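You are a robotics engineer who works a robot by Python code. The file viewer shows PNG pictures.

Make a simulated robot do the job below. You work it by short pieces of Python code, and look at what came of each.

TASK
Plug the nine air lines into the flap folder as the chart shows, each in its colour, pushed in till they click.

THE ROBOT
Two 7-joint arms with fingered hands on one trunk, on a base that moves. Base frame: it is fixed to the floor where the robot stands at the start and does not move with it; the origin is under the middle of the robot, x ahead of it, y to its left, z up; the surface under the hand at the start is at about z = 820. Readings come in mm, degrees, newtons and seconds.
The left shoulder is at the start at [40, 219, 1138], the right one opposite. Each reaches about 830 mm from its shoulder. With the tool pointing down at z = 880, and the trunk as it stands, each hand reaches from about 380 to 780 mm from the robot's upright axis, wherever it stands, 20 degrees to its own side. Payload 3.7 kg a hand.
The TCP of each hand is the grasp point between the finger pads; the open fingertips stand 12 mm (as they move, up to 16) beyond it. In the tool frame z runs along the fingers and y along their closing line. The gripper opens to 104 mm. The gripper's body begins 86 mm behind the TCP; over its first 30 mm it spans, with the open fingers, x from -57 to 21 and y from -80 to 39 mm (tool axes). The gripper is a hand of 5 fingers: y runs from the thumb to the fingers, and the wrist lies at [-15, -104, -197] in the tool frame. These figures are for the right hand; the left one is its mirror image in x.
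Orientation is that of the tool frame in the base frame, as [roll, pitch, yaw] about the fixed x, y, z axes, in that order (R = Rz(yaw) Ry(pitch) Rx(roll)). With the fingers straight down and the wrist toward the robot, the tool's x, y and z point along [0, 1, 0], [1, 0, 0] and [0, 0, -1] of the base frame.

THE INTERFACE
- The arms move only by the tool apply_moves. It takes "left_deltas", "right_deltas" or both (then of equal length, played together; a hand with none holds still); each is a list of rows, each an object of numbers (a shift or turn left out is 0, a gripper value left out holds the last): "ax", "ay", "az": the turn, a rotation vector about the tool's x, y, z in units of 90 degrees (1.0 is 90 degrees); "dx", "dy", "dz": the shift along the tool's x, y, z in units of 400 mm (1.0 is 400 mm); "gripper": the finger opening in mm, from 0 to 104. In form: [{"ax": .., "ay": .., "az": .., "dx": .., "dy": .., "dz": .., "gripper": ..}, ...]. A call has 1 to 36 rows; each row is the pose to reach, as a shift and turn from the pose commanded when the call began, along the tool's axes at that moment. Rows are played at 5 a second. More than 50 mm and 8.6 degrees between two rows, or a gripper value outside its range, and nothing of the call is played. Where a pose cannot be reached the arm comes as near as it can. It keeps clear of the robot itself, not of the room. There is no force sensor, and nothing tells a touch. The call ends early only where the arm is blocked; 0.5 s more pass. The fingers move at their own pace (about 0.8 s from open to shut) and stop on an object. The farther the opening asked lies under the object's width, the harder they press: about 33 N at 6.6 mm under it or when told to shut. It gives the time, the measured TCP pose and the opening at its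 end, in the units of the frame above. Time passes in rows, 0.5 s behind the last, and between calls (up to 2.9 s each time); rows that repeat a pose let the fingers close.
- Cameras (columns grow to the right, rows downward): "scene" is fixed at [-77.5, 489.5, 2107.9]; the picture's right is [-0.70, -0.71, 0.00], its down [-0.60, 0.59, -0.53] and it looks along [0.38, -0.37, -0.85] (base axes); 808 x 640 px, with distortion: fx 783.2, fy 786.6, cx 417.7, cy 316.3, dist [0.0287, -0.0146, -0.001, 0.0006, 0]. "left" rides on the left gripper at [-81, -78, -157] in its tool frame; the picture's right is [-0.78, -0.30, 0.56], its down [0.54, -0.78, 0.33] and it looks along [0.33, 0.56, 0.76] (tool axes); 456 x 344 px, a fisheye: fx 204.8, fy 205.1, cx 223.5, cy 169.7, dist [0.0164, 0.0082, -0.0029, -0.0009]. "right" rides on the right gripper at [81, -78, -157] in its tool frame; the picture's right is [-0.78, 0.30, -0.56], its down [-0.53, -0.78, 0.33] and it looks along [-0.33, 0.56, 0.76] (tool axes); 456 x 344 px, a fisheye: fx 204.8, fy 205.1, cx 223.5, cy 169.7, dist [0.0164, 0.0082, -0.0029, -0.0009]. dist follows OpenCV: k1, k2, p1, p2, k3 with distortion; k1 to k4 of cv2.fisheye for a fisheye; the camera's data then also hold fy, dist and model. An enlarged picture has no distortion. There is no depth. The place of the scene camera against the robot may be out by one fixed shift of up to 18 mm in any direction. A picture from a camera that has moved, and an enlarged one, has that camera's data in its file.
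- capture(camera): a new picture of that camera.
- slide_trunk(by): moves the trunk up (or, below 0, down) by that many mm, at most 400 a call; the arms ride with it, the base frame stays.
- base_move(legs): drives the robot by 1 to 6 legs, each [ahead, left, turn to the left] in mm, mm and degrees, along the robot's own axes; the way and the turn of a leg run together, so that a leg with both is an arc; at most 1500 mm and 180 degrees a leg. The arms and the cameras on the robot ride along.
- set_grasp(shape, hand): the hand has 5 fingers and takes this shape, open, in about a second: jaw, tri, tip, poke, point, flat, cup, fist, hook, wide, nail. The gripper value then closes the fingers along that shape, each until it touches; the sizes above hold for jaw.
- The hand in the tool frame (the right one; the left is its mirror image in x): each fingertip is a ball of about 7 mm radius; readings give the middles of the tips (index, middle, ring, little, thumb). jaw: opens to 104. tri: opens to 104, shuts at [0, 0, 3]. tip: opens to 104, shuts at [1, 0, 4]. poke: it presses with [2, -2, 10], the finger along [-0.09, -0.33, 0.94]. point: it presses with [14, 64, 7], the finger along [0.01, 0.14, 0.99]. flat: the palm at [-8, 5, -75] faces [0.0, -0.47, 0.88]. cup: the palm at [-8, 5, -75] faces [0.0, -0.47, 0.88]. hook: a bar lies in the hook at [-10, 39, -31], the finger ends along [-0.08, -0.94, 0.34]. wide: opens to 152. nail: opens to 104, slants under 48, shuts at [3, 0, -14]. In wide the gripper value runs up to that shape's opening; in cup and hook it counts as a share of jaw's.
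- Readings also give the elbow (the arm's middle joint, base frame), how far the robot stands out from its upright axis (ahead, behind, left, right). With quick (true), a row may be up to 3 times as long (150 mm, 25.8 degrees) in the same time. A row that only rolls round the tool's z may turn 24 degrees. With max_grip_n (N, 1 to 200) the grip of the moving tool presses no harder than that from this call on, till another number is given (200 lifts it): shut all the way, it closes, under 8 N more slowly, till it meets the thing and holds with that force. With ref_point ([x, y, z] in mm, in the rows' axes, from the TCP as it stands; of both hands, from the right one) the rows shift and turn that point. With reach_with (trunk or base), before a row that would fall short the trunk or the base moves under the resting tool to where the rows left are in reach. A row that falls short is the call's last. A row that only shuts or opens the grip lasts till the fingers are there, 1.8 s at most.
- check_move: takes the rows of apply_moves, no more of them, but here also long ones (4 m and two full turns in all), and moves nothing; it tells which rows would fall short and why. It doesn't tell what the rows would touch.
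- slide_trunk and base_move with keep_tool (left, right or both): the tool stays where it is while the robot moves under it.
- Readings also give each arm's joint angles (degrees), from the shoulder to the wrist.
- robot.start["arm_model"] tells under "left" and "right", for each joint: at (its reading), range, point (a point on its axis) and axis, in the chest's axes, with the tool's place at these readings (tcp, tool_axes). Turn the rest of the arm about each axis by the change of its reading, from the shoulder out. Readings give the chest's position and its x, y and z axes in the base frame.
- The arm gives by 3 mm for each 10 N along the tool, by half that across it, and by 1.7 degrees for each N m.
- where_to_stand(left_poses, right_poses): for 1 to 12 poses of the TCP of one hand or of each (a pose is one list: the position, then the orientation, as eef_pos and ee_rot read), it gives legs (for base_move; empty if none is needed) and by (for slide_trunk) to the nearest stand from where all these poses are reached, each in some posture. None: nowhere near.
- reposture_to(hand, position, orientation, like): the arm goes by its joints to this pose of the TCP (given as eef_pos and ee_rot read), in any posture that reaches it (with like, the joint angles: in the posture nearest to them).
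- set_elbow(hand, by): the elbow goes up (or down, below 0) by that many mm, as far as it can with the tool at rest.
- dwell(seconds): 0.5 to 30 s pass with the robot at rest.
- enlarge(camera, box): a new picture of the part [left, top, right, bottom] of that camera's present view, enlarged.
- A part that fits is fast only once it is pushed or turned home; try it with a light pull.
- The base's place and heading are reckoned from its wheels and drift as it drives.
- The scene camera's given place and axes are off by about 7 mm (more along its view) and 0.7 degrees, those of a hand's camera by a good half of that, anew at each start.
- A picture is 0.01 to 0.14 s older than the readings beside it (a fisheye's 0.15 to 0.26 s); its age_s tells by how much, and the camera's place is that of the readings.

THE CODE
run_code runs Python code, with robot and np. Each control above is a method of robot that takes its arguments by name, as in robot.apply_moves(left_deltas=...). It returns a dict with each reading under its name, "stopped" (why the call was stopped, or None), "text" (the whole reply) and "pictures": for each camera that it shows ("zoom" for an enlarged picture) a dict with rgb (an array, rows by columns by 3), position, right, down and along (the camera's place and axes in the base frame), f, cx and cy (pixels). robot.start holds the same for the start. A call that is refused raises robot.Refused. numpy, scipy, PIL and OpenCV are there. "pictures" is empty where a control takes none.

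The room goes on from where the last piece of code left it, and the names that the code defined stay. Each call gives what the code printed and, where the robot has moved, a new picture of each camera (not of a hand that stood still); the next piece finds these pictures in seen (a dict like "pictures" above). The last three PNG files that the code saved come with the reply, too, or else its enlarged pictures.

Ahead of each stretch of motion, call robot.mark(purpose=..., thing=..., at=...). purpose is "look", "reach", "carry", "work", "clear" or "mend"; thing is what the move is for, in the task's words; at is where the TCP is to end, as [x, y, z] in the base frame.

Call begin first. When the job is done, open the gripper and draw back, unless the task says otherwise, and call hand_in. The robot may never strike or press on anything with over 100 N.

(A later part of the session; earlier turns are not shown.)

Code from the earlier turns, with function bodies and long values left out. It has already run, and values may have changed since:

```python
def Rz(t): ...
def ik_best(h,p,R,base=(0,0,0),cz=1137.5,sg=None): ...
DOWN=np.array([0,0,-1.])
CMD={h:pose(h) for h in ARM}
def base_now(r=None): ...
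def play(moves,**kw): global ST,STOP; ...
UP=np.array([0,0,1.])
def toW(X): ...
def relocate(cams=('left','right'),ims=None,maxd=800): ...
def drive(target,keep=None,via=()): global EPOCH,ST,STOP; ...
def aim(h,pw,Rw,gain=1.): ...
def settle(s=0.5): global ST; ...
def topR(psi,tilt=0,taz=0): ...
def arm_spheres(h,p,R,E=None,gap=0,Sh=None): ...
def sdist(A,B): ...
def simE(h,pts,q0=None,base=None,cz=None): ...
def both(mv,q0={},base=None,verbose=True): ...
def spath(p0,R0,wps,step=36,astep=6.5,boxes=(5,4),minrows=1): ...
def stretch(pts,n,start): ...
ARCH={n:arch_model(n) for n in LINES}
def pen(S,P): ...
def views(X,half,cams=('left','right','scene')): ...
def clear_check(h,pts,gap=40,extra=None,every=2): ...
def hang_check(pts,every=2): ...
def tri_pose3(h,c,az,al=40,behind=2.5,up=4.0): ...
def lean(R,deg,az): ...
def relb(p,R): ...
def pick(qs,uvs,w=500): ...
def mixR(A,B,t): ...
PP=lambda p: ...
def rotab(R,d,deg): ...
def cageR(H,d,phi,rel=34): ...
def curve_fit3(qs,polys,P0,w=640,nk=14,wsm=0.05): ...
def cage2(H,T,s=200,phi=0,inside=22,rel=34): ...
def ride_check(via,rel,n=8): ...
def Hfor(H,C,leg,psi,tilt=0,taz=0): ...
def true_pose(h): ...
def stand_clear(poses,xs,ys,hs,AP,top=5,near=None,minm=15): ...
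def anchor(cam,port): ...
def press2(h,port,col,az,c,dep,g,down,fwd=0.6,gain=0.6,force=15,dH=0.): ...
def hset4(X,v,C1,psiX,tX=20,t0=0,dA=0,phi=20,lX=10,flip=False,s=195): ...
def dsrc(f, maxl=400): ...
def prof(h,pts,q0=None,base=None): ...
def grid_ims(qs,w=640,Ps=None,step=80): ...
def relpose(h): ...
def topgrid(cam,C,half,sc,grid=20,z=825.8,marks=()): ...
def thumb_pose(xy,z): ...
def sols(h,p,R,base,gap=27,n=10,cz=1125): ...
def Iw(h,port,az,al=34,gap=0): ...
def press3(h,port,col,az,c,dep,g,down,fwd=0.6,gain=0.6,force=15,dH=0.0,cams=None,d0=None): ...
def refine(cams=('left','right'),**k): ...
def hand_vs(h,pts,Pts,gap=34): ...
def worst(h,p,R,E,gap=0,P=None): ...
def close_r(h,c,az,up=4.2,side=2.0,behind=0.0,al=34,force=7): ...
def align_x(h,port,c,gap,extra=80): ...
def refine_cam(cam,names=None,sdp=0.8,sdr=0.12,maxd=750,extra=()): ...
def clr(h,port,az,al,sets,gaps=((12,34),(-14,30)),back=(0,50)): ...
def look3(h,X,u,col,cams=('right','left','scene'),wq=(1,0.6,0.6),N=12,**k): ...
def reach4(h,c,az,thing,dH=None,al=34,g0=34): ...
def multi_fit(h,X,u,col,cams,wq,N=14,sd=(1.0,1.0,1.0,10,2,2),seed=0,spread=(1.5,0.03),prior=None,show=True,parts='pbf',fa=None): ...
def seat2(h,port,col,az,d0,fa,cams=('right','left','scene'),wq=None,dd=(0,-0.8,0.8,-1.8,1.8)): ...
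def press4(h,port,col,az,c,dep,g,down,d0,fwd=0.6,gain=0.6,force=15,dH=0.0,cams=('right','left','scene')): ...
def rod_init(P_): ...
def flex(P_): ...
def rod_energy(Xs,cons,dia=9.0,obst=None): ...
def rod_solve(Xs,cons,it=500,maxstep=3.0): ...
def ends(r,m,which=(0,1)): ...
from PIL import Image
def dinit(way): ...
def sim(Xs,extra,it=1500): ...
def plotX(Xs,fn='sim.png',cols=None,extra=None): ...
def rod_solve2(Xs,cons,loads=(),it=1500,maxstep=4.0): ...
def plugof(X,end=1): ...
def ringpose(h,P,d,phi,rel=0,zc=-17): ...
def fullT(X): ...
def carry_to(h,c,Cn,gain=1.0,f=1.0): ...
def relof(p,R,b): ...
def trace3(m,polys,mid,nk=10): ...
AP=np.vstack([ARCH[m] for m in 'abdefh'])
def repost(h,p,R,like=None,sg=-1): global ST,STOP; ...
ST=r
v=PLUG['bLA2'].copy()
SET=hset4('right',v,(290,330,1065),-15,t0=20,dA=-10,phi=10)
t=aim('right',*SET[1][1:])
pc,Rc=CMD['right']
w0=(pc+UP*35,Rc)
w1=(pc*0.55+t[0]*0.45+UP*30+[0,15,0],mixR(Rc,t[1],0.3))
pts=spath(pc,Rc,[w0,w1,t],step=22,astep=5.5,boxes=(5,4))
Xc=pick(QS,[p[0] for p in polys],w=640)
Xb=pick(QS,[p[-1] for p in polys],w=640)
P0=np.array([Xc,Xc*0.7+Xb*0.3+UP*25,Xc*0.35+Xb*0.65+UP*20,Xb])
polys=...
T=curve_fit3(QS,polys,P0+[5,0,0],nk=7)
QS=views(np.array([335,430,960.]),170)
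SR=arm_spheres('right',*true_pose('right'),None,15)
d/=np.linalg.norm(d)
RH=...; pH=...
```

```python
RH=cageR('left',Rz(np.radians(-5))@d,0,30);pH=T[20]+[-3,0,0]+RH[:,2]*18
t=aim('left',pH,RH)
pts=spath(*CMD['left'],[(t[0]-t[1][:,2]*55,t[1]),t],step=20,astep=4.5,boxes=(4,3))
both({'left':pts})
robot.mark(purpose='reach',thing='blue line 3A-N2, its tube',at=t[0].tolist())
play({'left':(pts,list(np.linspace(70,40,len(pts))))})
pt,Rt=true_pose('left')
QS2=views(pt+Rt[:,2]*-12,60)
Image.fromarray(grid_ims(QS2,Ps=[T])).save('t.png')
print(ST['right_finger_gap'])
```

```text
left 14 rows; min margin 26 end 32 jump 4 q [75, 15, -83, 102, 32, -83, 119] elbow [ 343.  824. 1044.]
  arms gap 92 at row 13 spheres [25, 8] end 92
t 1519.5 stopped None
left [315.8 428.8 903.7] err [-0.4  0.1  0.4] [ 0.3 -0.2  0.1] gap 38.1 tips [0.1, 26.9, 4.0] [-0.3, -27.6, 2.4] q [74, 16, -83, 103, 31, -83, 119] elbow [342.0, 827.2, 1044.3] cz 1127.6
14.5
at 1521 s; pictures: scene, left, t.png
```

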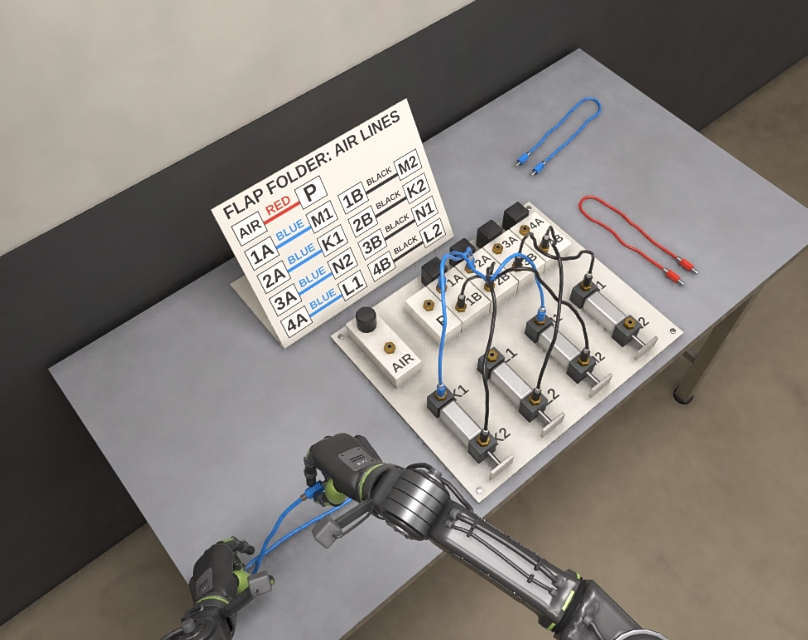

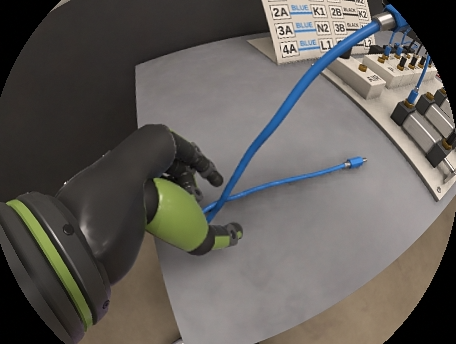

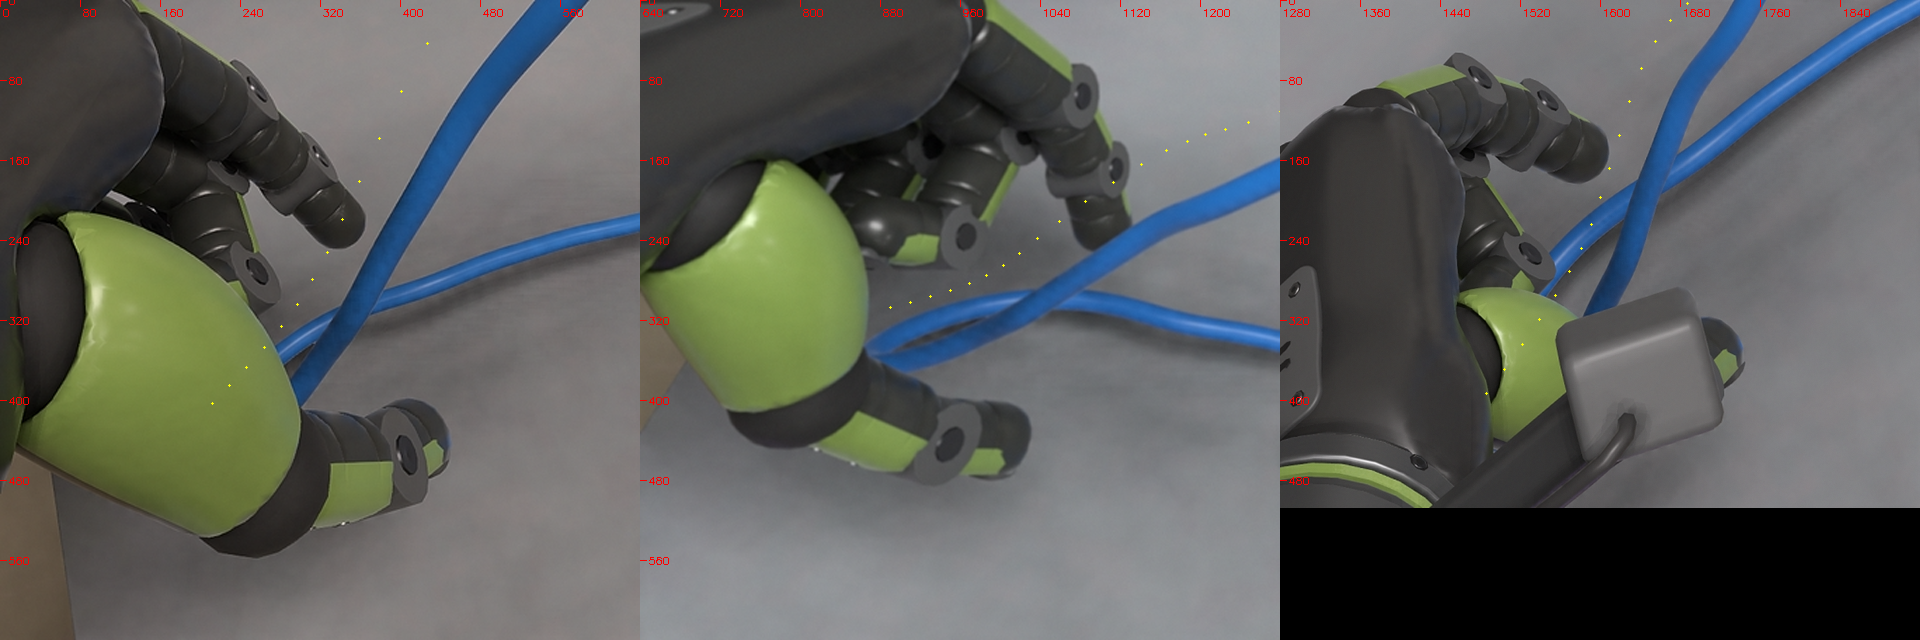

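```python
T2=curve_fit3(QS2,[[(570,10),(500,85),(440,160),(385,250),(340,330),(300,390)],[(1275,180),(1180,210),(1100,258),(1030,310),(980,335),(900,362)],[(1745,5),(1685,85),(1660,160),(1635,230),(1605,305)]],T[10:26]+[-9,0,0],nk=5)
print(((T2-pt)@Rt).round(0).tolist())
```

```text
rms 0.79
[[-95.0, -4.0, -63.0], [-88.0, -1.0, -57.0], [-81.0, 2.0, -50.0], [-73.0, 4.0, -44.0], [-65.0, 5.0, -39.0], [-56.0, 6.0, -34.0], [-47.0, 6.0, -30.0], [-38.0, 5.0, -25.0], [-30.0, 5.0, -20.0], [-21.0, 4.0, -15.0], [-13.0, 3.0, -10.0], [-5.0, 2.0, -4.0], [4.0, 0.0, 1.0], [13.0, -1.0, 4.0], [23.0, -3.0, 7.0], [32.0, -5.0, 10.0], [42.0, -7.0, 12.0]]
at 1521 s; pictures: none, as the robot has not moved
```

```python
pc,Rc=CMD['left'];t=(pc+Rc@[-4,1,16],Rc)
pts=spath(pc,Rc,[t],step=7,boxes=(2,2))
robot.mark(purpose='reach',thing='blue line 3A-N2, its tube',at=t[0].tolist())
play({'left':(pts+[t],list(np.linspace(40,30,len(pts)))+[0])},max_grip_n=200)
pt,Rt=true_pose('left')
QS2=views(pt+Rt[:,2]*-12,60)
Image.fromarray(grid_ims(QS2)).save('t.png')
print(ST['right_finger_gap'],ST['left_finger_gap'])
```

```text
t 1523.2 stopped None
left [314.7 417.3 890.9] err [-0.8  0.1 -0.5] [ 0.3 -0.2  0.1] gap 0.1 tips [-1.6, 4.0, 4.2] [-0.9, -7.4, 4.2] q [74, 14, -85, 100, 31, -82, 120] elbow [337.6, 816.0, 1044.4] cz 1124.9
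13.0 0.1
at 1524 s; pictures: scene, left, t.png
```

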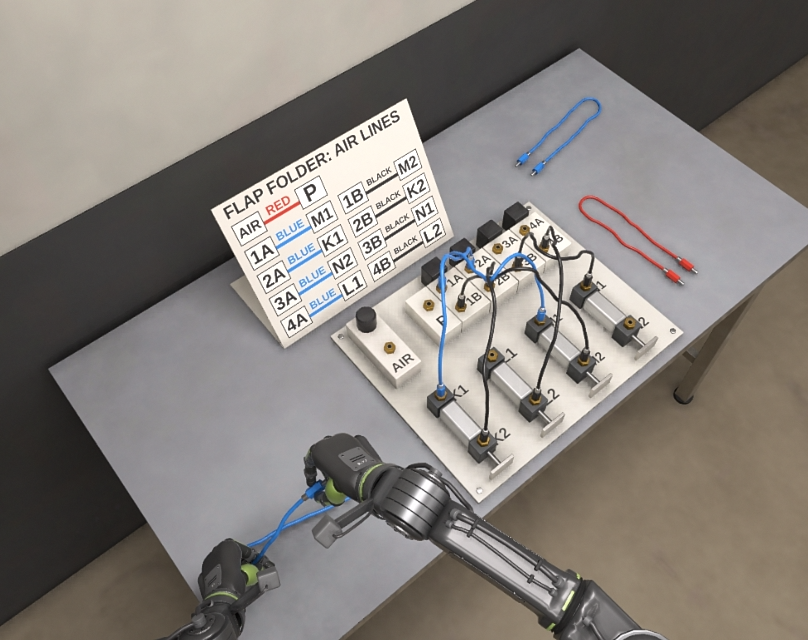

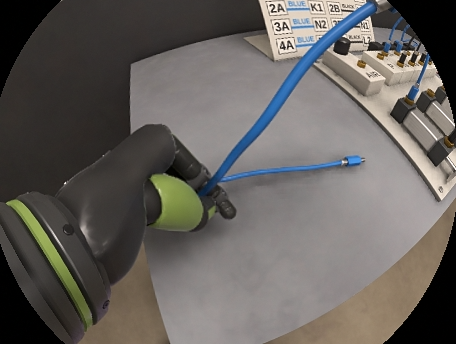

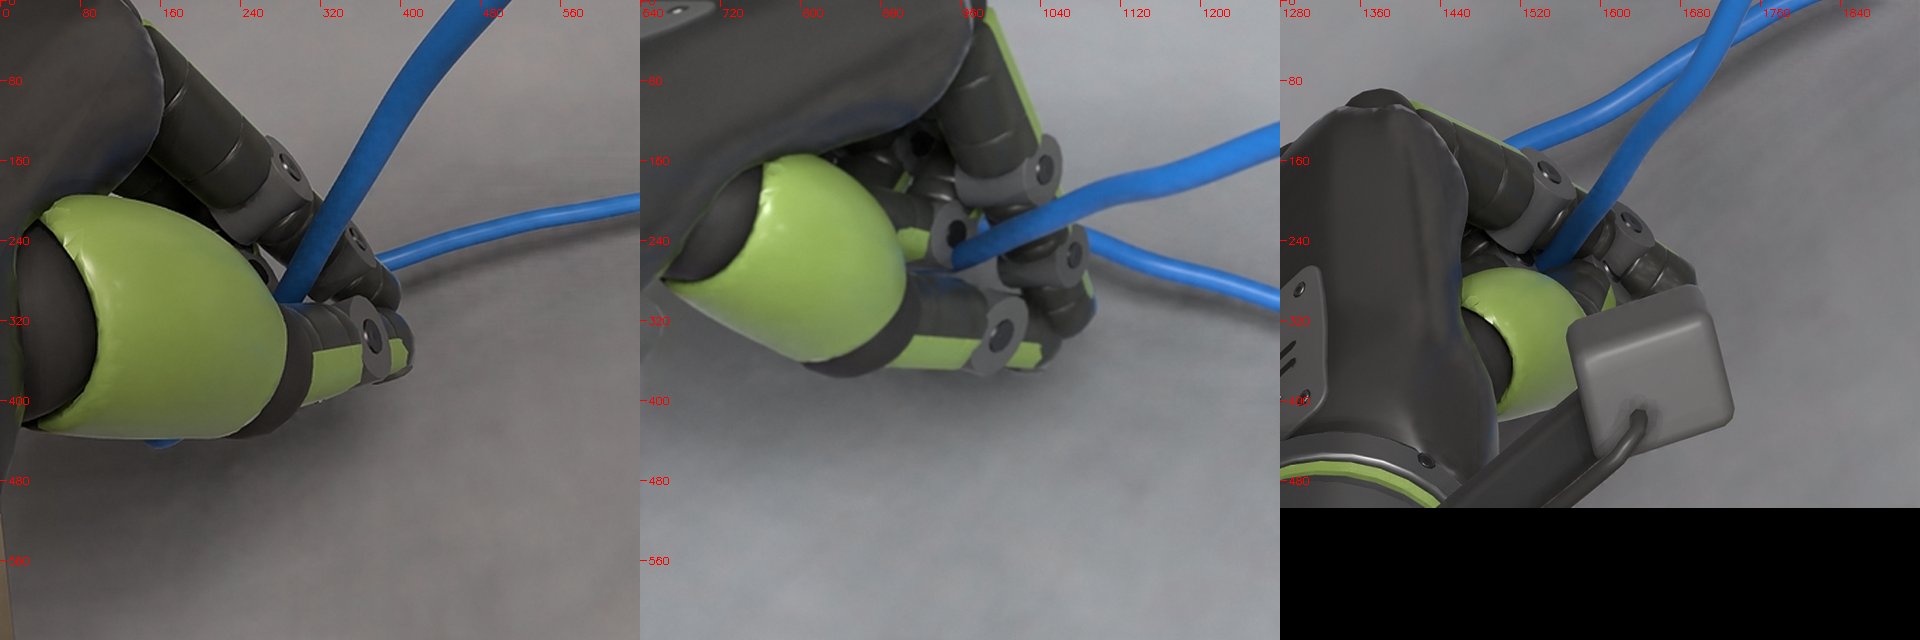

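```python
pl,Rl=CMD['left'];pc,Rc=CMD['right']
RHt=topR(-35,0,0)
RHt=lean(RHt,8,140)
tl=aim('left',np.array([335,470,1215.]),RHt)
mid=(np.array([pl[0]+4,pl[1]+8,1070]),mixR(Rl,tl[1],0.45))
ptsL=spath(pl,Rl,[(pl+UP*40,Rl),mid,tl],step=20,astep=4,boxes=(4,4))
zL=np.array([p[2] for p,R in ptsL]);k=int(np.argmax(zL>1085))
Rr1=rotab(Rc,Rc[:,1],-25)
print('tube side up?',Rc[:,0].round(2),Rr1[:,0].round(2))
p1=pc+np.array([5,-2,-62.])
ptsR1=stretch(spath(pc,Rc,[(p1,Rr1)],step=10,astep=4,boxes=(3,3)),k,CMD['right'])
p2=p1-Rr1[:,2]*50+np.array([-70,-45,10.])
ptsR2=spath(p1,Rr1,[(p1-Rr1[:,2]*25+[-10,-12,0],Rr1),(p2,Rr1)],step=18,boxes=(2,3))
ptsR=ptsR1+[ptsR1[-1]]+ptsR2;gR=[None]*(k-1)+[24,45]+[50]*len(ptsR2)
print(k,len(ptsL),len(ptsR))
q=both({'left':ptsL,'right':ptsR})
print([round(np.linalg.norm(a[0]-b_[0])) for a,b_ in zip(ptsL,ptsR)])
```

```text
tube side up? [0.2  0.92 0.33] [ 0.29  0.95 -0.09]
13 23 24
left 23 rows; min margin 24 end 24 jump 5 q [120, 10, -79, 79, 75, -91, 63] elbow [ 304.  814. 1284.]
right 24 rows; min margin 29 end 29 jump 4 q [115, 64, -97, 115, 73, -64, 40] elbow [-197.  238. 1189.]
  arms gap -18 at row 7 spheres [25, 24] end 133
[202, 197, 187, 173, 155, 138, 122, 112, 108, 110, 117, 127, 139, 153, 168, 181, 194, 209, 224, 237, 249, 258, 263]
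at 1527 s; pictures: none, as the robot has not moved
```

```python
tl=aim('left',np.array([335,490,1215.]),RHt)
mid=(np.array([pl[0]+6,pl[1]+48,1060]),mixR(Rl,tl[1],0.3))
ptsL=spath(pl,Rl,[(pl+[0,10,45],Rl),mid,tl],step=20,astep=4,boxes=(4,4))
zL=np.array([p[2] for p,R in ptsL]);k=int(np.argmax(zL>1085))
Rr1=rotab(Rc,Rc[:,1],22)
p1=pc+np.array([8,2,-62.])
ptsR1=stretch(spath(pc,Rc,[(p1,Rr1)],step=10,astep=4,boxes=(3,3)),k,CMD['right'])
p2=p1-Rr1[:,2]*50+np.array([-70,-45,10.])
ptsR2=spath(p1,Rr1,[(p1-Rr1[:,2]*25+[-10,-12,0],Rr1),(p2,Rr1)],step=18,boxes=(2,3))
ptsR=ptsR1+[ptsR1[-1]]+ptsR2;gR=[None]*(k-1)+[24,45]+[50]*len(ptsR2)
print(k,len(ptsL),len(ptsR),Rr1.round(2))
q=both({'left':ptsL,'right':ptsR});clear_check('right',ptsR,30)
print([round(np.linalg.norm(a[0]-b_[0])) for a,b_ in zip(ptsL,ptsR)])
```

```text
13 23 25 [[ 0.1   0.95  0.31]
 [ 0.75 -0.27  0.6 ]
 [ 0.66  0.17 -0.73]]
left 23 rows; min margin 24 end 24 jump 6 q [121, 14, -80, 83, 78, -91, 65] elbow [ 309.  835. 1290.]
right 25 rows; min margin 23 end 23 jump 6 q [108, 72, -106, 89, 141, -46, -6] elbow [-233.  237. 1157.]
  arms gap 83 at row 0 spheres [25, 8] end 264
right (tube, chart/knob, lowest): [(-251, 367, 1051), (-248, 361, 1045), (-237, 350, 1032), (-224, 337, 1017), (-212, 326, 1003), (-205, 320, 993), (-203, 318, 990), (-202, 317, 992), (-189, 318, 1002), (-174, 325, 1016), (-164, 338, 1027), (-158, 354, 1035), (-157, 360, 1037)]
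[202, 197, 188, 175, 160, 146, 137, 132, 134, 139, 148, 157, 168, 179, 193, 209, 227, 245, 262, 277, 288, 298, 306]
at 1530 s; pictures: none, as the robot has not moved
```

```python
robot.mark(purpose='carry',thing='blue line 3A-N2',at=tl[0].tolist())
play({'left':(ptsL,None),'right':(ptsR,gR)})
r=robot.set_grasp(shape='tri',hand='right');ST=r
pt,Rt=true_pose('left')
QS=views(pt+[0,-50,-140],200)
Image.fromarray(grid_ims(QS)).save('t.png');print(pt)
```

```text
t 1535.8 stopped None
left [ 335.6  478.1 1213. ] err [ 0.1  0.3 -0.7] [-0.1  0.3  0.3] gap 0.1 tips [-4.8, -13.1, -4.0] [5.8, 10.4, -4.4] q [112, 12, -68, 84, 68, -100, 62] elbow [321.4, 817.9, 1254.8] cz 1126.7
right [ 206.9  245.4 1051.3] err [0.2 0.4 0.3] [0.1 0.1 0.1] gap 49.6 tips [-0.8, 31.9, 4.2] [0.5, -33.1, 2.6] q [90, 72, -82, 90, 132, -50, 0] elbow [-229.3, 233.8, 1128.1] cz 1126.7
[ 335.44546514  489.83859039 1213.34905946]
at 1538 s; pictures: scene, right, left, t.png
```

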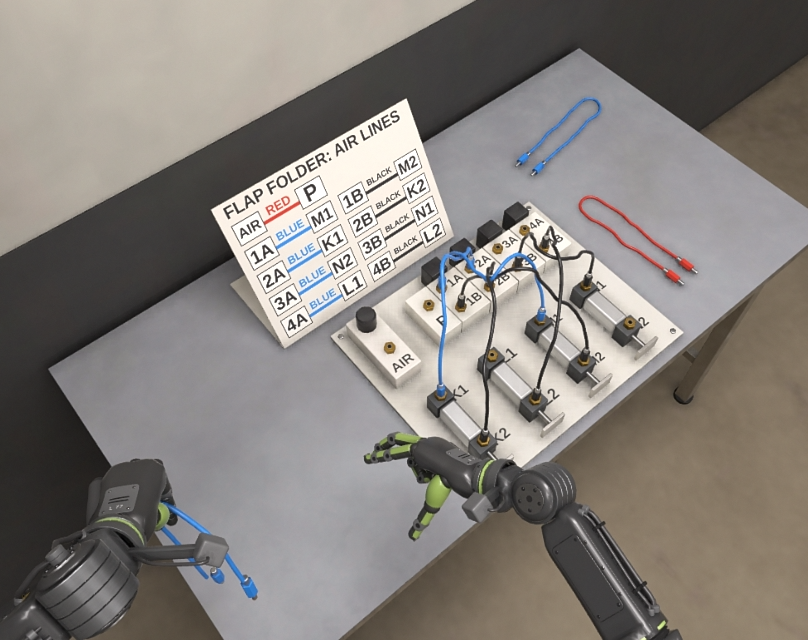

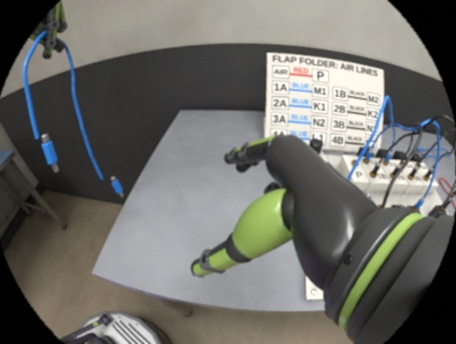

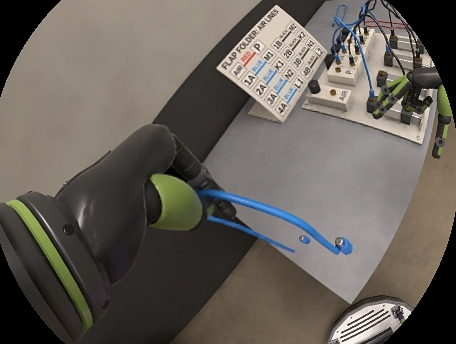

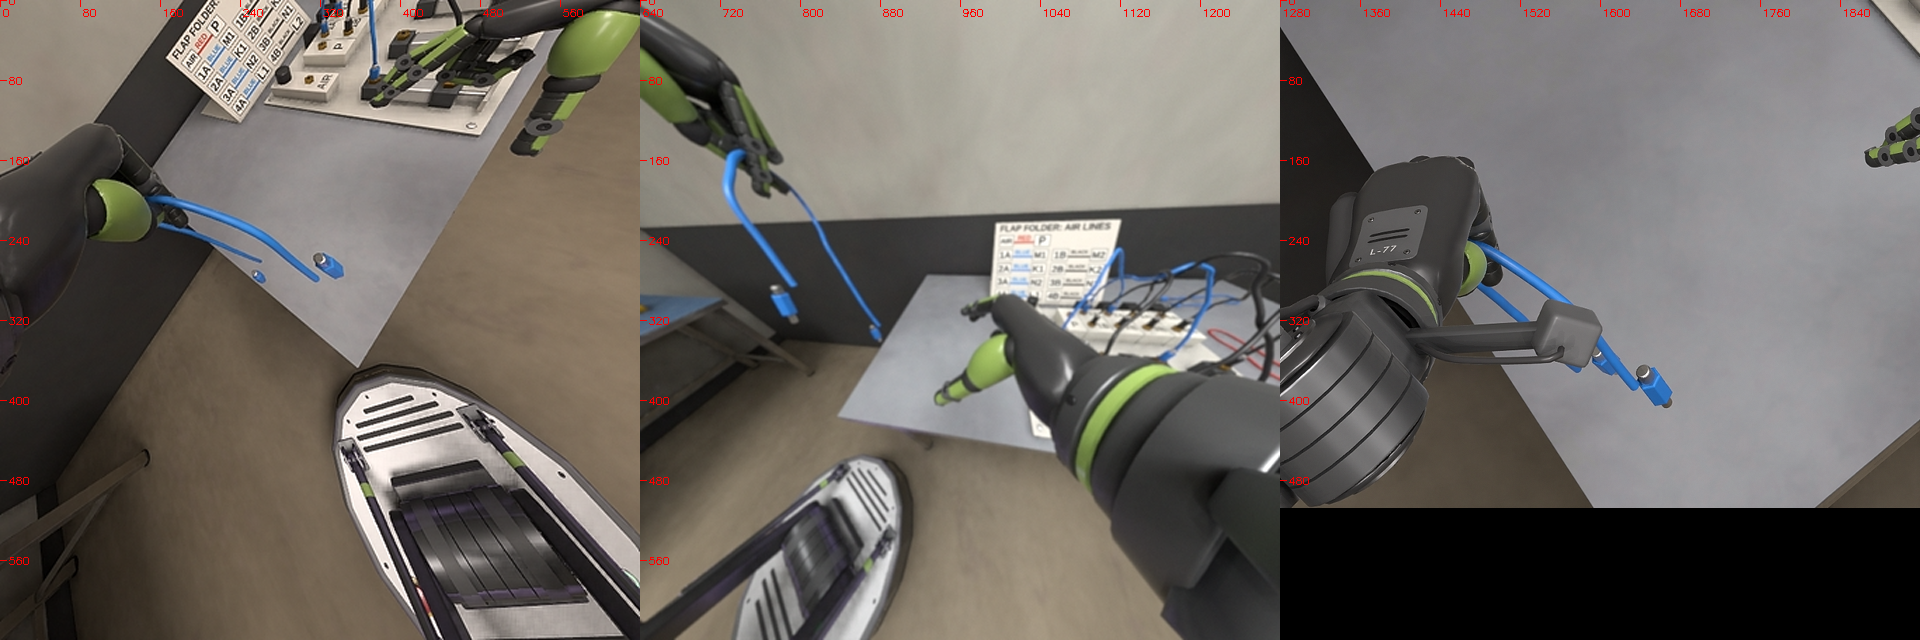

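```python
sets={m:ARCH[m] for m in 'abdefh'}
for az in (240,255,270,285,300):
    o=clr('right','3A',az,34,sets);print('3A',az,{k:v for k,v in o.items() if min(v)<30})
for az in (190,210,230,250,270):
    o=clr('right','N2',az,30,sets);print('N2',az,{k:v for k,v in o.items() if min(v)<30})
K3=PP('3A')
for az in (262,275):
  for psi in (-45,-20):
    poses=[Iw('right','3A',az,34,12),Iw('right','3A',az,34,-14),('left',K3+[15,0,27+12+275],topR(psi))]
    print(az,psi);stand_clear(poses,range(-140,41,40),range(-620,-299,60),(0,15,30,45),AP,top=3,near=(-100,-520))
QS=views(pt+[0,-50,-140],200)
Image.fromarray(grid_ims(QS)).save('t.png')
```

```text
3A 240 {'d': (3, -10), 'h': (-18, -8)}
3A 255 {'d': (2, -3), 'h': (-5, -8)}
3A 270 {'d': (0, 3), 'h': (4, 4)}
3A 285 {'d': (4, 10), 'h': (13, 13)}
3A 300 {'d': (19, 27), 'h': (17, 21)}
N2 190 {}
N2 210 {}
N2 230 {}
N2 250 {}
N2 270 {}
262 -45
   ((20, -380, 15), [35, 32, 44], [30, 19, 169])
   ((-20, -500, 15), [32, 29, 39], [30, 19, 152])
   ((-20, -440, 15), [33, 29, 41], [30, 19, 163])
262 -20
   ((-20, -500, 30), [38, 34, 30], [30, 19, 167])
   ((20, -380, 15), [35, 32, 42], [30, 19, 183])
   ((-20, -500, 15), [32, 29, 44], [30, 19, 170])
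275 -45
   ((-20, -500, 30), [27, 25, 24], [42, 32, 152])
   ((20, -380, 30), [30, 27, 24], [42, 32, 172])
   ((20, -380, 15), [24, 23, 44], [42, 32, 169])
275 -20
   ((-20, -500, 30), [27, 25, 30], [42, 32, 167])
   ((-20, -440, 30), [26, 24, 25], [42, 32, 167])
   ((20, -380, 30), [30, 27, 25], [42, 32, 183])
at 1542 s; pictures: t.png
```

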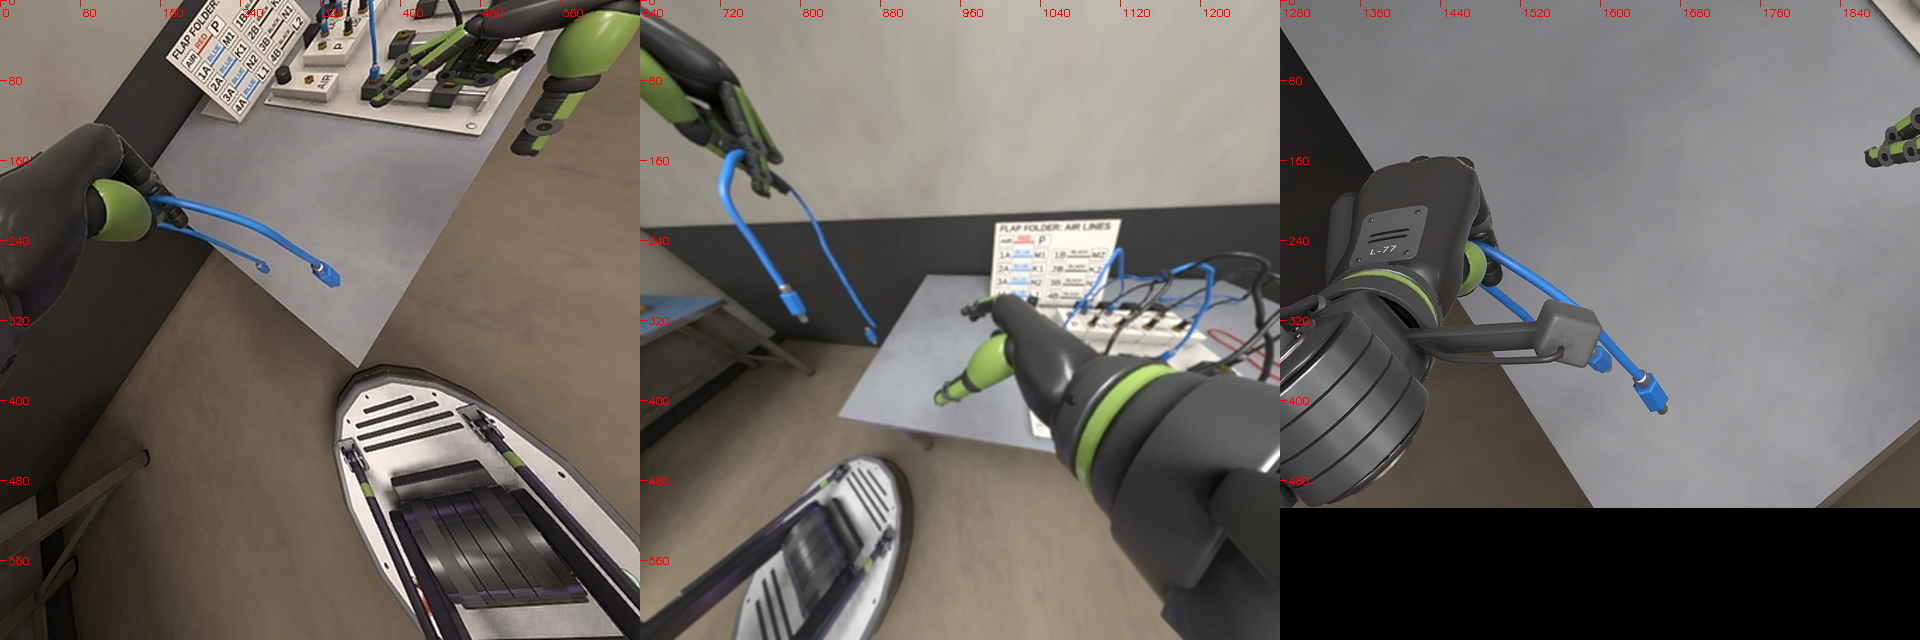

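```python
Xs_=pick(QS,[(328,274),(791,300),(1653,392)],w=640);Xl_=pick(QS,[(264,267),(871,335),(1601,360)],w=640)
H='left';RH0=Rt.copy();PSI0=np.degrees(np.arctan2(Rt[1,1],Rt[0,1]));OFF={'long':Xl_-pt,'short':Xs_-pt};print(PSI0,OFF)
for az,al in ((282,34),(288,34),(285,42)):
    print(az,al,{k:v for k,v in clr('right','3A',az,al,sets).items() if min(v)<30})
    for psi in (-25,):
        poses=[Iw('right','3A',az,al,12),Iw('right','3A',az,al,-14),('left',)+Hfor('left',K3+UP*39,'long',psi)]
        stand_clear(poses,(-60,-20,0,20),range(-620,-339,40),(15,25,35,45),AP,top=3,near=(-100,-520))
```

```text
picked [ 236.4  465.8 1111.5] [3.1 2.1 1.4]
picked [332.3 485.5 942. ] [12.5  3.3 13.9]
-34.686071840651614 {'long': array([  -3.17772906,   -4.37541629, -271.38886144]), 'short': array([ -99.06562506,  -24.0828204 , -101.87540908])}
282 34 {'d': (2, 8), 'h': (11, 11)}
   ((0, -500, 35), [25, 23, 35], [50, 40, 165])
   ((0, -460, 35), [25, 23, 32], [50, 40, 168])
   ((0, -420, 35), [24, 22, 29], [50, 40, 172])
288 34 {'d': (7, 13), 'h': (13, 15)}
   ((0, -500, 45), [23, 21, 21], [56, 47, 168])
   ((0, -460, 45), [22, 20, 18], [56, 47, 171])
   ((0, -500, 35), [19, 18, 35], [56, 47, 165])
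285 42 {'d': (7, 10), 'h': (12, 12)}
   ((0, -500, 35), [25, 24, 35], [54, 43, 165])
   ((0, -460, 35), [25, 24, 32], [54, 43, 168])
   ((20, -380, 35), [26, 24, 28], [54, 43, 176])
at 1542 s; pictures: none, as the robot has not moved
```

```python
STAND=(0,-500,35);b=base_now()[0]
AZ=285;PORT='3A';AL=36
_,pI,RI=Iw('right','3A',AZ,AL,12)
pWr,RWr=relof(pI-RI[:,2]*60,RI,STAND)
relL=(np.array([410,-180,1245.]),Rz(np.radians(-60-PSI0))@RH0)
relR=(np.array([400,-470,1030.]),rotab(RWr,UP,-25))
tL=relb(*relL);tR=relb(*relR)
ptsR=spath(*CMD['right'],[tR],step=26,astep=5.5)
ptsL=[CMD['left']]*3+spath(*CMD['left'],[tL],step=18,astep=3.5,boxes=(6,5))
q=both({'right':ptsR,'left':ptsL});clear_check('right',ptsR,60);hang_check(ptsL)
VIA=[(-310,420,-18),(-335,-420,5),(-150,-560,22)]
ride_check(VIA+[STAND],{'left':relL,'right':relR},n=7)
```

```text
right 32 rows; min margin 2 end 3 jump 12 q [63, 81, -49, 62, 143, -112, -156] elbow [-278.  248. 1109.]
left 28 rows; min margin 16 end 21 jump 4 q [118, -2, -67, 71, 96, -76, 22] elbow [ 273.  757. 1282.]
  arms gap 248 at row 18 spheres [0, 3] end 290
right (tube, chart/knob, lowest): [(-157, 356, 1034), (-159, 362, 1031), (-160, 374, 1026), (-164, 386, 1021), (-171, 400, 1017), (-180, 415, 1013), (-190, 431, 1011), (-199, 449, 1007), (-199, 464, 1003), (-200, 472, 1009), (-203, 480, 1011), (-207, 488, 1013), (-214, 498, 1016), (-220, 506, 1018), (-224, 510, 1020), (-224, 511, 1020)]
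long to tubes [452, 452, 450, 446, 437, 423, 410, 397, 386, 376, 369, 365, 363, 362] tip z [915, 915, 916, 918, 920, 924, 928, 932, 936, 940, 943, 945, 946, 947]
short to tubes [450, 450, 450, 451, 453, 456, 460, 465, 469, 474, 477, 479, 480, 480] tip z [1085, 1085, 1085, 1087, 1090, 1094, 1098, 1101, 1105, 1109, 1113, 1115, 1116, 1116]
(-310, 420, -18) {'left': [419, 389, 363, 343, 330, 323, 324], 'long': [356, 316, 281, 252, 231, 221, 221], 'short': [448, 417, 390, 368, 353, 344, 343], 'right': [238, 235, 243, 247, 250, 262, 271]}
(-335, -420, 5) {'left': [324, 297, 253, 247, 276, 332, 372], 'long': [221, 195, 169, 148, 200, 255, 325], 'short': [343, 315, 273, 259, 291, 349, 410], 'right': [271, 253, 287, 327, 385, 464, 555]}
(-150, -560, 22) {'left': [372, 358, 345, 333, 322, 312, 304], 'long': [325, 304, 286, 272, 262, 256, 255], 'short': [410, 389, 370, 354, 342, 332, 326], 'right': [555, 540, 529, 521, 517, 507, 500]}
(0, -500, 35) {'left': [304, 291, 280, 269, 258, 248, 237], 'long': [255, 229, 200, 167, 136, 109, 87], 'short': [326, 299, 274, 251, 230, 212, 197], 'right': [500, 469, 441, 415, 393, 373, 358]}
at 1542 s; pictures: none, as the robot has not moved
```

```python
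pc,Rc=CMD['right'];pr0,Rr0=relof(pc,Rc,b)
tW=(pI-RI[:,2]*60,RI)
for P_,f_ in (([440,-400,1050.],0.3),([440,-400,1050.],0.6),([450,-380,1020.],0.8)):
    relR=(np.array(P_),mixR(Rr0,RWr,f_));tR=relb(*relR)
    ptsR=spath(pc,Rc,[tR],step=26,astep=5.5)
    O=simE('right',ptsR);Rb=Rz(np.radians(STAND[2]))
    p2=(np.r_[STAND[:2],0]+Rb@relR[0],Rb@relR[1]);pts2=spath(*p2,[tW],step=26,astep=5.5)
    O2=simE('right',pts2,q0=O[-1][0],base=STAND)
    print(f_,round(min(o[2] for o in O)),O[-1][0].round(),round(min(o[2] for o in O2)),O2[-1][0].round(),p2[0].round())
```

```text
0.3 19 [ 37.  72. -14.  72. 141. -88. -56.] 19 [  68.   41.  -57.   72.  130.  -94. -146.] [ 590. -575. 1050.]
0.6 4 [  61.   65.  -35.   56.  145. -111.  -99.] 5 [  73.   43.  -67.   72.  136.  -91. -149.] [ 590. -575. 1050.]
0.8 1 [  89.   64.  -89.   51.  159. -114. -143.] 2 [  73.   43.  -67.   72.  136.  -91. -149.] [ 587. -553. 1020.]
at 1542 s; pictures: none, as the robot has not moved
```

```python
relR=(np.array([440,-400,1050.]),mixR(Rr0,RWr,0.3));tR=relb(*relR)
ptsR=spath(pc,Rc,[tR],step=24,astep=5)
ride_check(VIA+[STAND],{'right':relR},n=6)
robot.mark(purpose='carry',thing='blue line to 3A',at=tL[0].tolist())
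play({'right':(ptsR,list(np.linspace(90,40,len(ptsR)))),'left':(ptsL,None)})
robot.mark(purpose='carry',thing='blue line to 3A',at=[436,-412,1245])
drive(STAND,via=VIA)
ALLOW={}
ims=[];relocate(ims=ims);refine(('left','right'))
pt,Rt=true_pose('left');print(pt,true_pose('right')[0],ST['left_fingertips'])
QS=views(pt+[-30,0,-190],190)
Image.fromarray(grid_ims(QS)).save('t.png')
```

```text
(-310, 420, -18) {'right': [196, 186, 193, 194, 195, 210]}
(-335, -420, 5) {'right': [210, 186, 222, 274, 362, 471]}
(-150, -560, 22) {'right': [471, 456, 447, 440, 428, 421]}
(0, -500, 35) {'right': [421, 387, 357, 332, 313, 301]}
t 1548.6 stopped None
right [  72.4  183.5 1050.3] err [-0.6 -0.4  0.3] [0.2 0.  0.1] gap 41.4 tips [9.9, 26.7, 4.2] [-0.4, -28.0, 2.6] q [76, 82, -71, 73, 160, -80, -68] elbow [-283.3, 249.7, 1120.9] cz 1127.0
left [ 161.1  388.2 1244.5] err [ 0.1  0.4 -0.5] [ 0.3  0.2 -0.1] gap 0.1 tips [-5.3, -11.7, -2.4] [5.8, 10.4, -4.4] q [118, -1, -67, 72, 96, -76, 22] elbow [277.8, 761.4, 1280.4] cz 1127.0
legs [[-53.0, -394.7, 12.1], [70.7, -843.1, 23.0], [147.7, -180.0, 17.0], [160.8, -18.9, 13.0]] now [ -16.4 -494.    33.8] stopped None t 1559.6 [('left', [425.0, -416.0, 1243.0]), ('right', [572.0, -583.0, 1049.0])]
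drift [19.68  3.05 -0.01] n [('left', 3), ('right', 5)] rms 2.27
left fix [ 3.32 -1.86 -0.63 -0.1  -0.07  0.49] ['P', '3A', '4A', '2B'] worst 0.12
right fix [ 1.18  3.08  1.61 -0.01 -0.14  0.32] ['3A', '4A', 'N2', '4B', 'N1'] worst 0.17
[ 443.87932882 -412.89328423 1246.38459066] [ 591.32767231 -583.23019595 1050.54780508] [[-5.5, -13.7, -4.5], [8.5, -1.2, -58.5], [25.0, -4.7, -65.2], [36.8, -5.8, -70.0], [5.8, 10.4, -4.4]]
at 1567 s; pictures: scene, right, left, t.png
```

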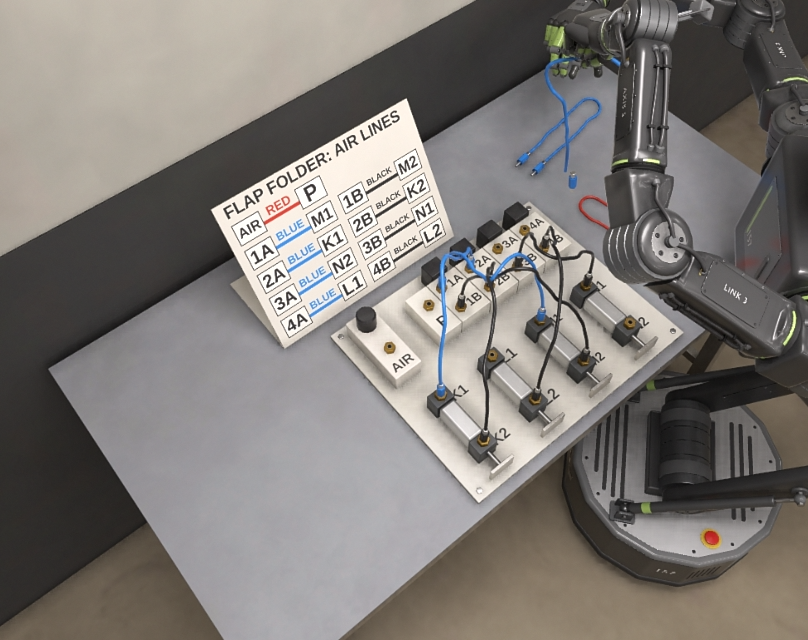

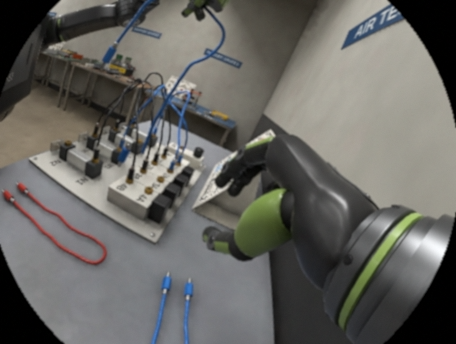

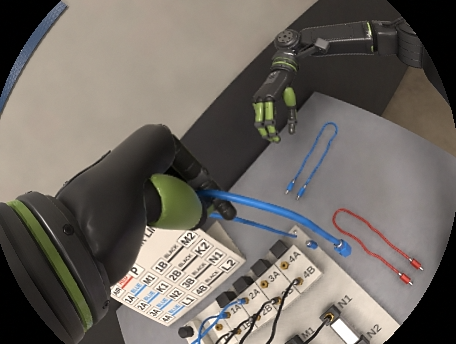

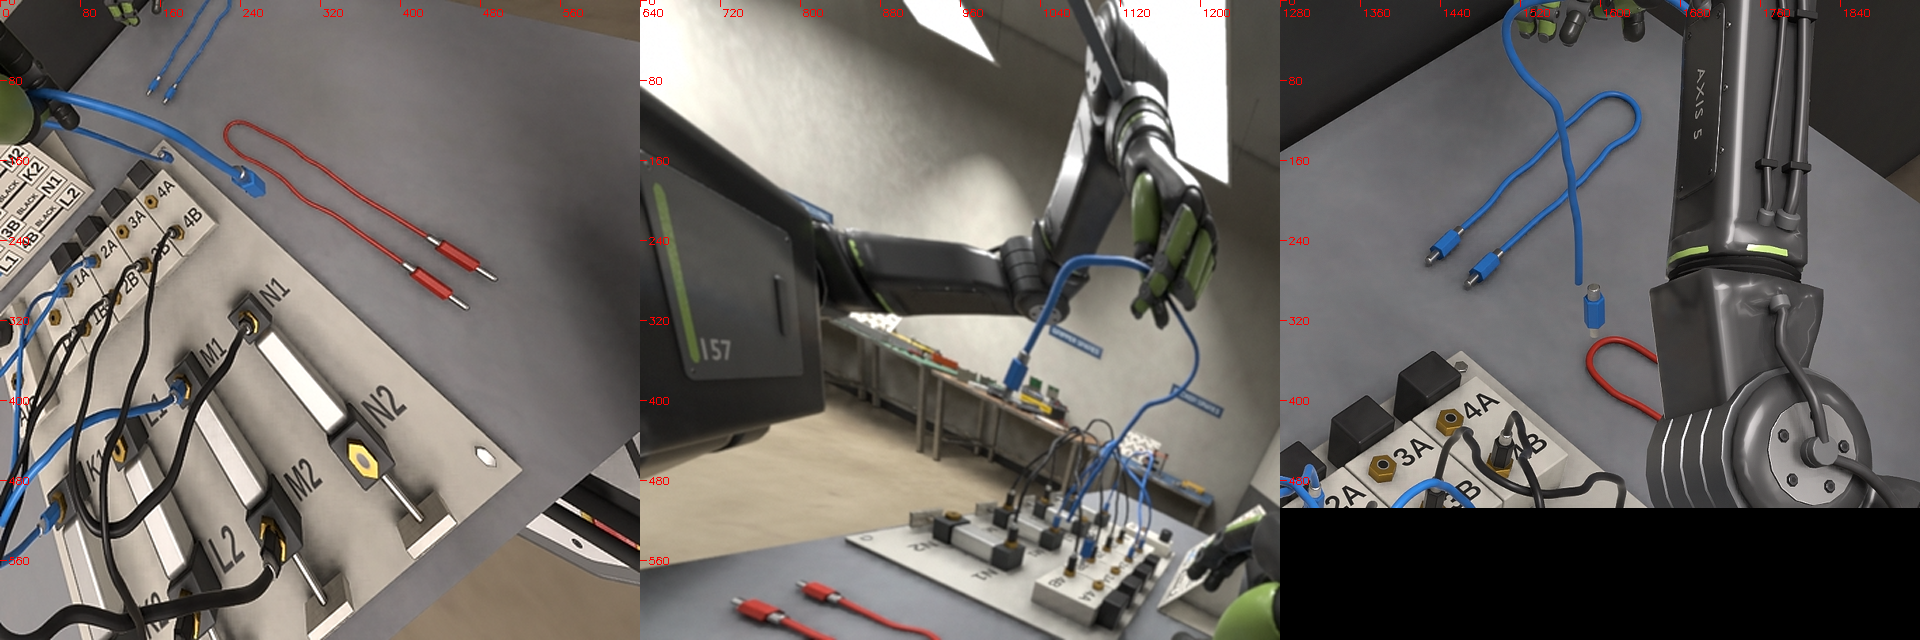

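```python
Xl_=pick(QS,[(167,157),(1088,548),(1594,308)],w=640);Xs_=pick(QS,[(251,184),(1016,372),None],w=640)
RH0=Rt.copy();PSI0=np.degrees(np.arctan2(Rt[1,1],Rt[0,1]));OFF={'long':Xl_-pt,'short':Xs_-pt};print(PSI0,OFF)
Cg=K3+[2,-6,27+26]
tL=aim('left',*Hfor('left',Cg,'long',PSI0))
w1=aim('left',*Hfor('left',np.array([480,-365,Cg[2]+18]),'long',PSI0))
ptsL=spath(*CMD['left'],[w1,tL],step=10,astep=3,boxes=(7,6))
pI,RI=tri_pose3('right',(Cg,DOWN),AZ,AL,0,3.9)
tR=aim('right',pI-RI[:,2]*62+[6,0,0],RI)
ptsR=spath(*CMD['right'],[(tR[0]-tR[1][:,2]*70+[25,0,0],mixR(CMD['right'][1],tR[1],0.85)),tR],step=18,astep=4.5)
q=both({'left':ptsL,'right':ptsR});clear_check('right',ptsR,40);clear_check('left',ptsL,0);hang_check(ptsL)
n=max(len(ptsL),len(ptsR));o=[]
for i in range(n):
    pl_=toW(ptsL[min(i,len(ptsL)-1)][0]);p,R=ptsR[min(i,len(ptsR)-1)]
    o.append(round(-pen(arm_spheres('right',toW(p),R,None,40),np.array([pl_+OFF['long']+UP*z for z in range(-27,260,10)])).max()))
print(o)
```

```text
picked [ 445.5 -428.   979.2] [13.6 12.7 25.8]
picked [ 349.1 -451.1 1141.6] [0.1 0.1]
-25.619213798568797 {'long': array([   1.6371586 ,  -15.09445382, -267.20013203]), 'short': array([ -94.77351875,  -38.20867187, -104.78407011])}
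left 28 rows; min margin 21 end 36 jump 1 q [116, 13, -82, 67, 110, -68, 1] elbow [  99.  -88. 1267.]
right 32 rows; min margin 5 end 20 jump 11 q [72, 42, -63, 71, 135, -95, -148] elbow [ 447. -682. 1062.]
  arms gap 142 at row 24 spheres [0, 17] end 146
right (tube, chart/knob, lowest): [(-302, 289, 1022), (-297, 284, 1022), (-287, 275, 1021), (-272, 263, 1019), (-257, 250, 1018), (-240, 238, 1016), (-222, 227, 1013), (-204, 209, 1009), (-185, 189, 1006), (-165, 169, 1002), (-145, 152, 999), (-126, 138, 1004), (-96, 128, 991), (-72, 125, 977), (-60, 125, 970), (-57, 125, 969)]
left (tube, chart/knob, lowest): [(-150, 351, 1221), (-149, 347, 1220), (-147, 339, 1218), (-144, 326, 1214), (-142, 311, 1211), (-142, 296, 1208), (-147, 287, 1205), (-150, 281, 1200), (-151, 277, 1196), (-154, 275, 1193), (-156, 276, 1191), (-157, 277, 1190), (-157, 277, 1189), (-158, 277, 1189)]
long to tubes [100, 98, 95, 90, 85, 80, 73, 69, 70, 64, 58, 55, 54, 54] tip z [949, 947, 944, 940, 934, 928, 923, 918, 914, 911, 908, 907, 907, 907]
short to tubes [192, 189, 182, 171, 157, 141, 124, 107, 92, 79, 68, 63, 60, 59] tip z [1111, 1110, 1107, 1102, 1097, 1091, 1085, 1080, 1076, 1073, 1071, 1070, 1069, 1069]
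[184, 183, 181, 177, 172, 165, 157, 149, 141, 135, 129, 126, 124, 123, 122, 120, 119, 118, 116, 113, 110, 106, 100, 93, 81, 70, 61, 54, 49, 45, 44, 44]
at 1571 s; pictures: none, as the robot has not moved
```

```python
QS=views(np.array([445,-420,975.]),70)
Image.fromarray(grid_ims(QS)).save('t.png')
O=simE('right',ptsR);print([(round(o[2]),round(o[0][4]),round(o[0][5])) for o in O[::2]])
for wp,f_ in (([0,0,0],0.5),([-25,10,-10],0.55),([-40,0,-30],0.6)):
    pm=(CMD['right'][0]*0.4+tR[0]*0.6)+np.array(wp)
    P_=spath(*CMD['right'],[(pm,mixR(CMD['right'][1],tR[1],f_)),tR],step=18,astep=4.5)
    print(wp,f_,min(o[2] for o in simE('right',P_)),len(P_))
```

```text
[(6, 158, -82), (6, 158, -82), (5, 159, -84), (5, 159, -86), (5, 159, -88), (6, 158, -91), (11, 153, -94), (16, 148, -97), (16, 146, -99), (15, 143, -100), (13, 140, -102), (12, 136, -103), (14, 137, -101), (19, 139, -96), (20, 136, -95), (20, 135, -95)]
[0, 0, 0] 0.5 6.112522408219661 31
[-25, 10, -10] 0.55 6.123625721738563 31
[-40, 0, -30] 0.6 6.116825654713693 31
at 1575 s; pictures: t.png
```

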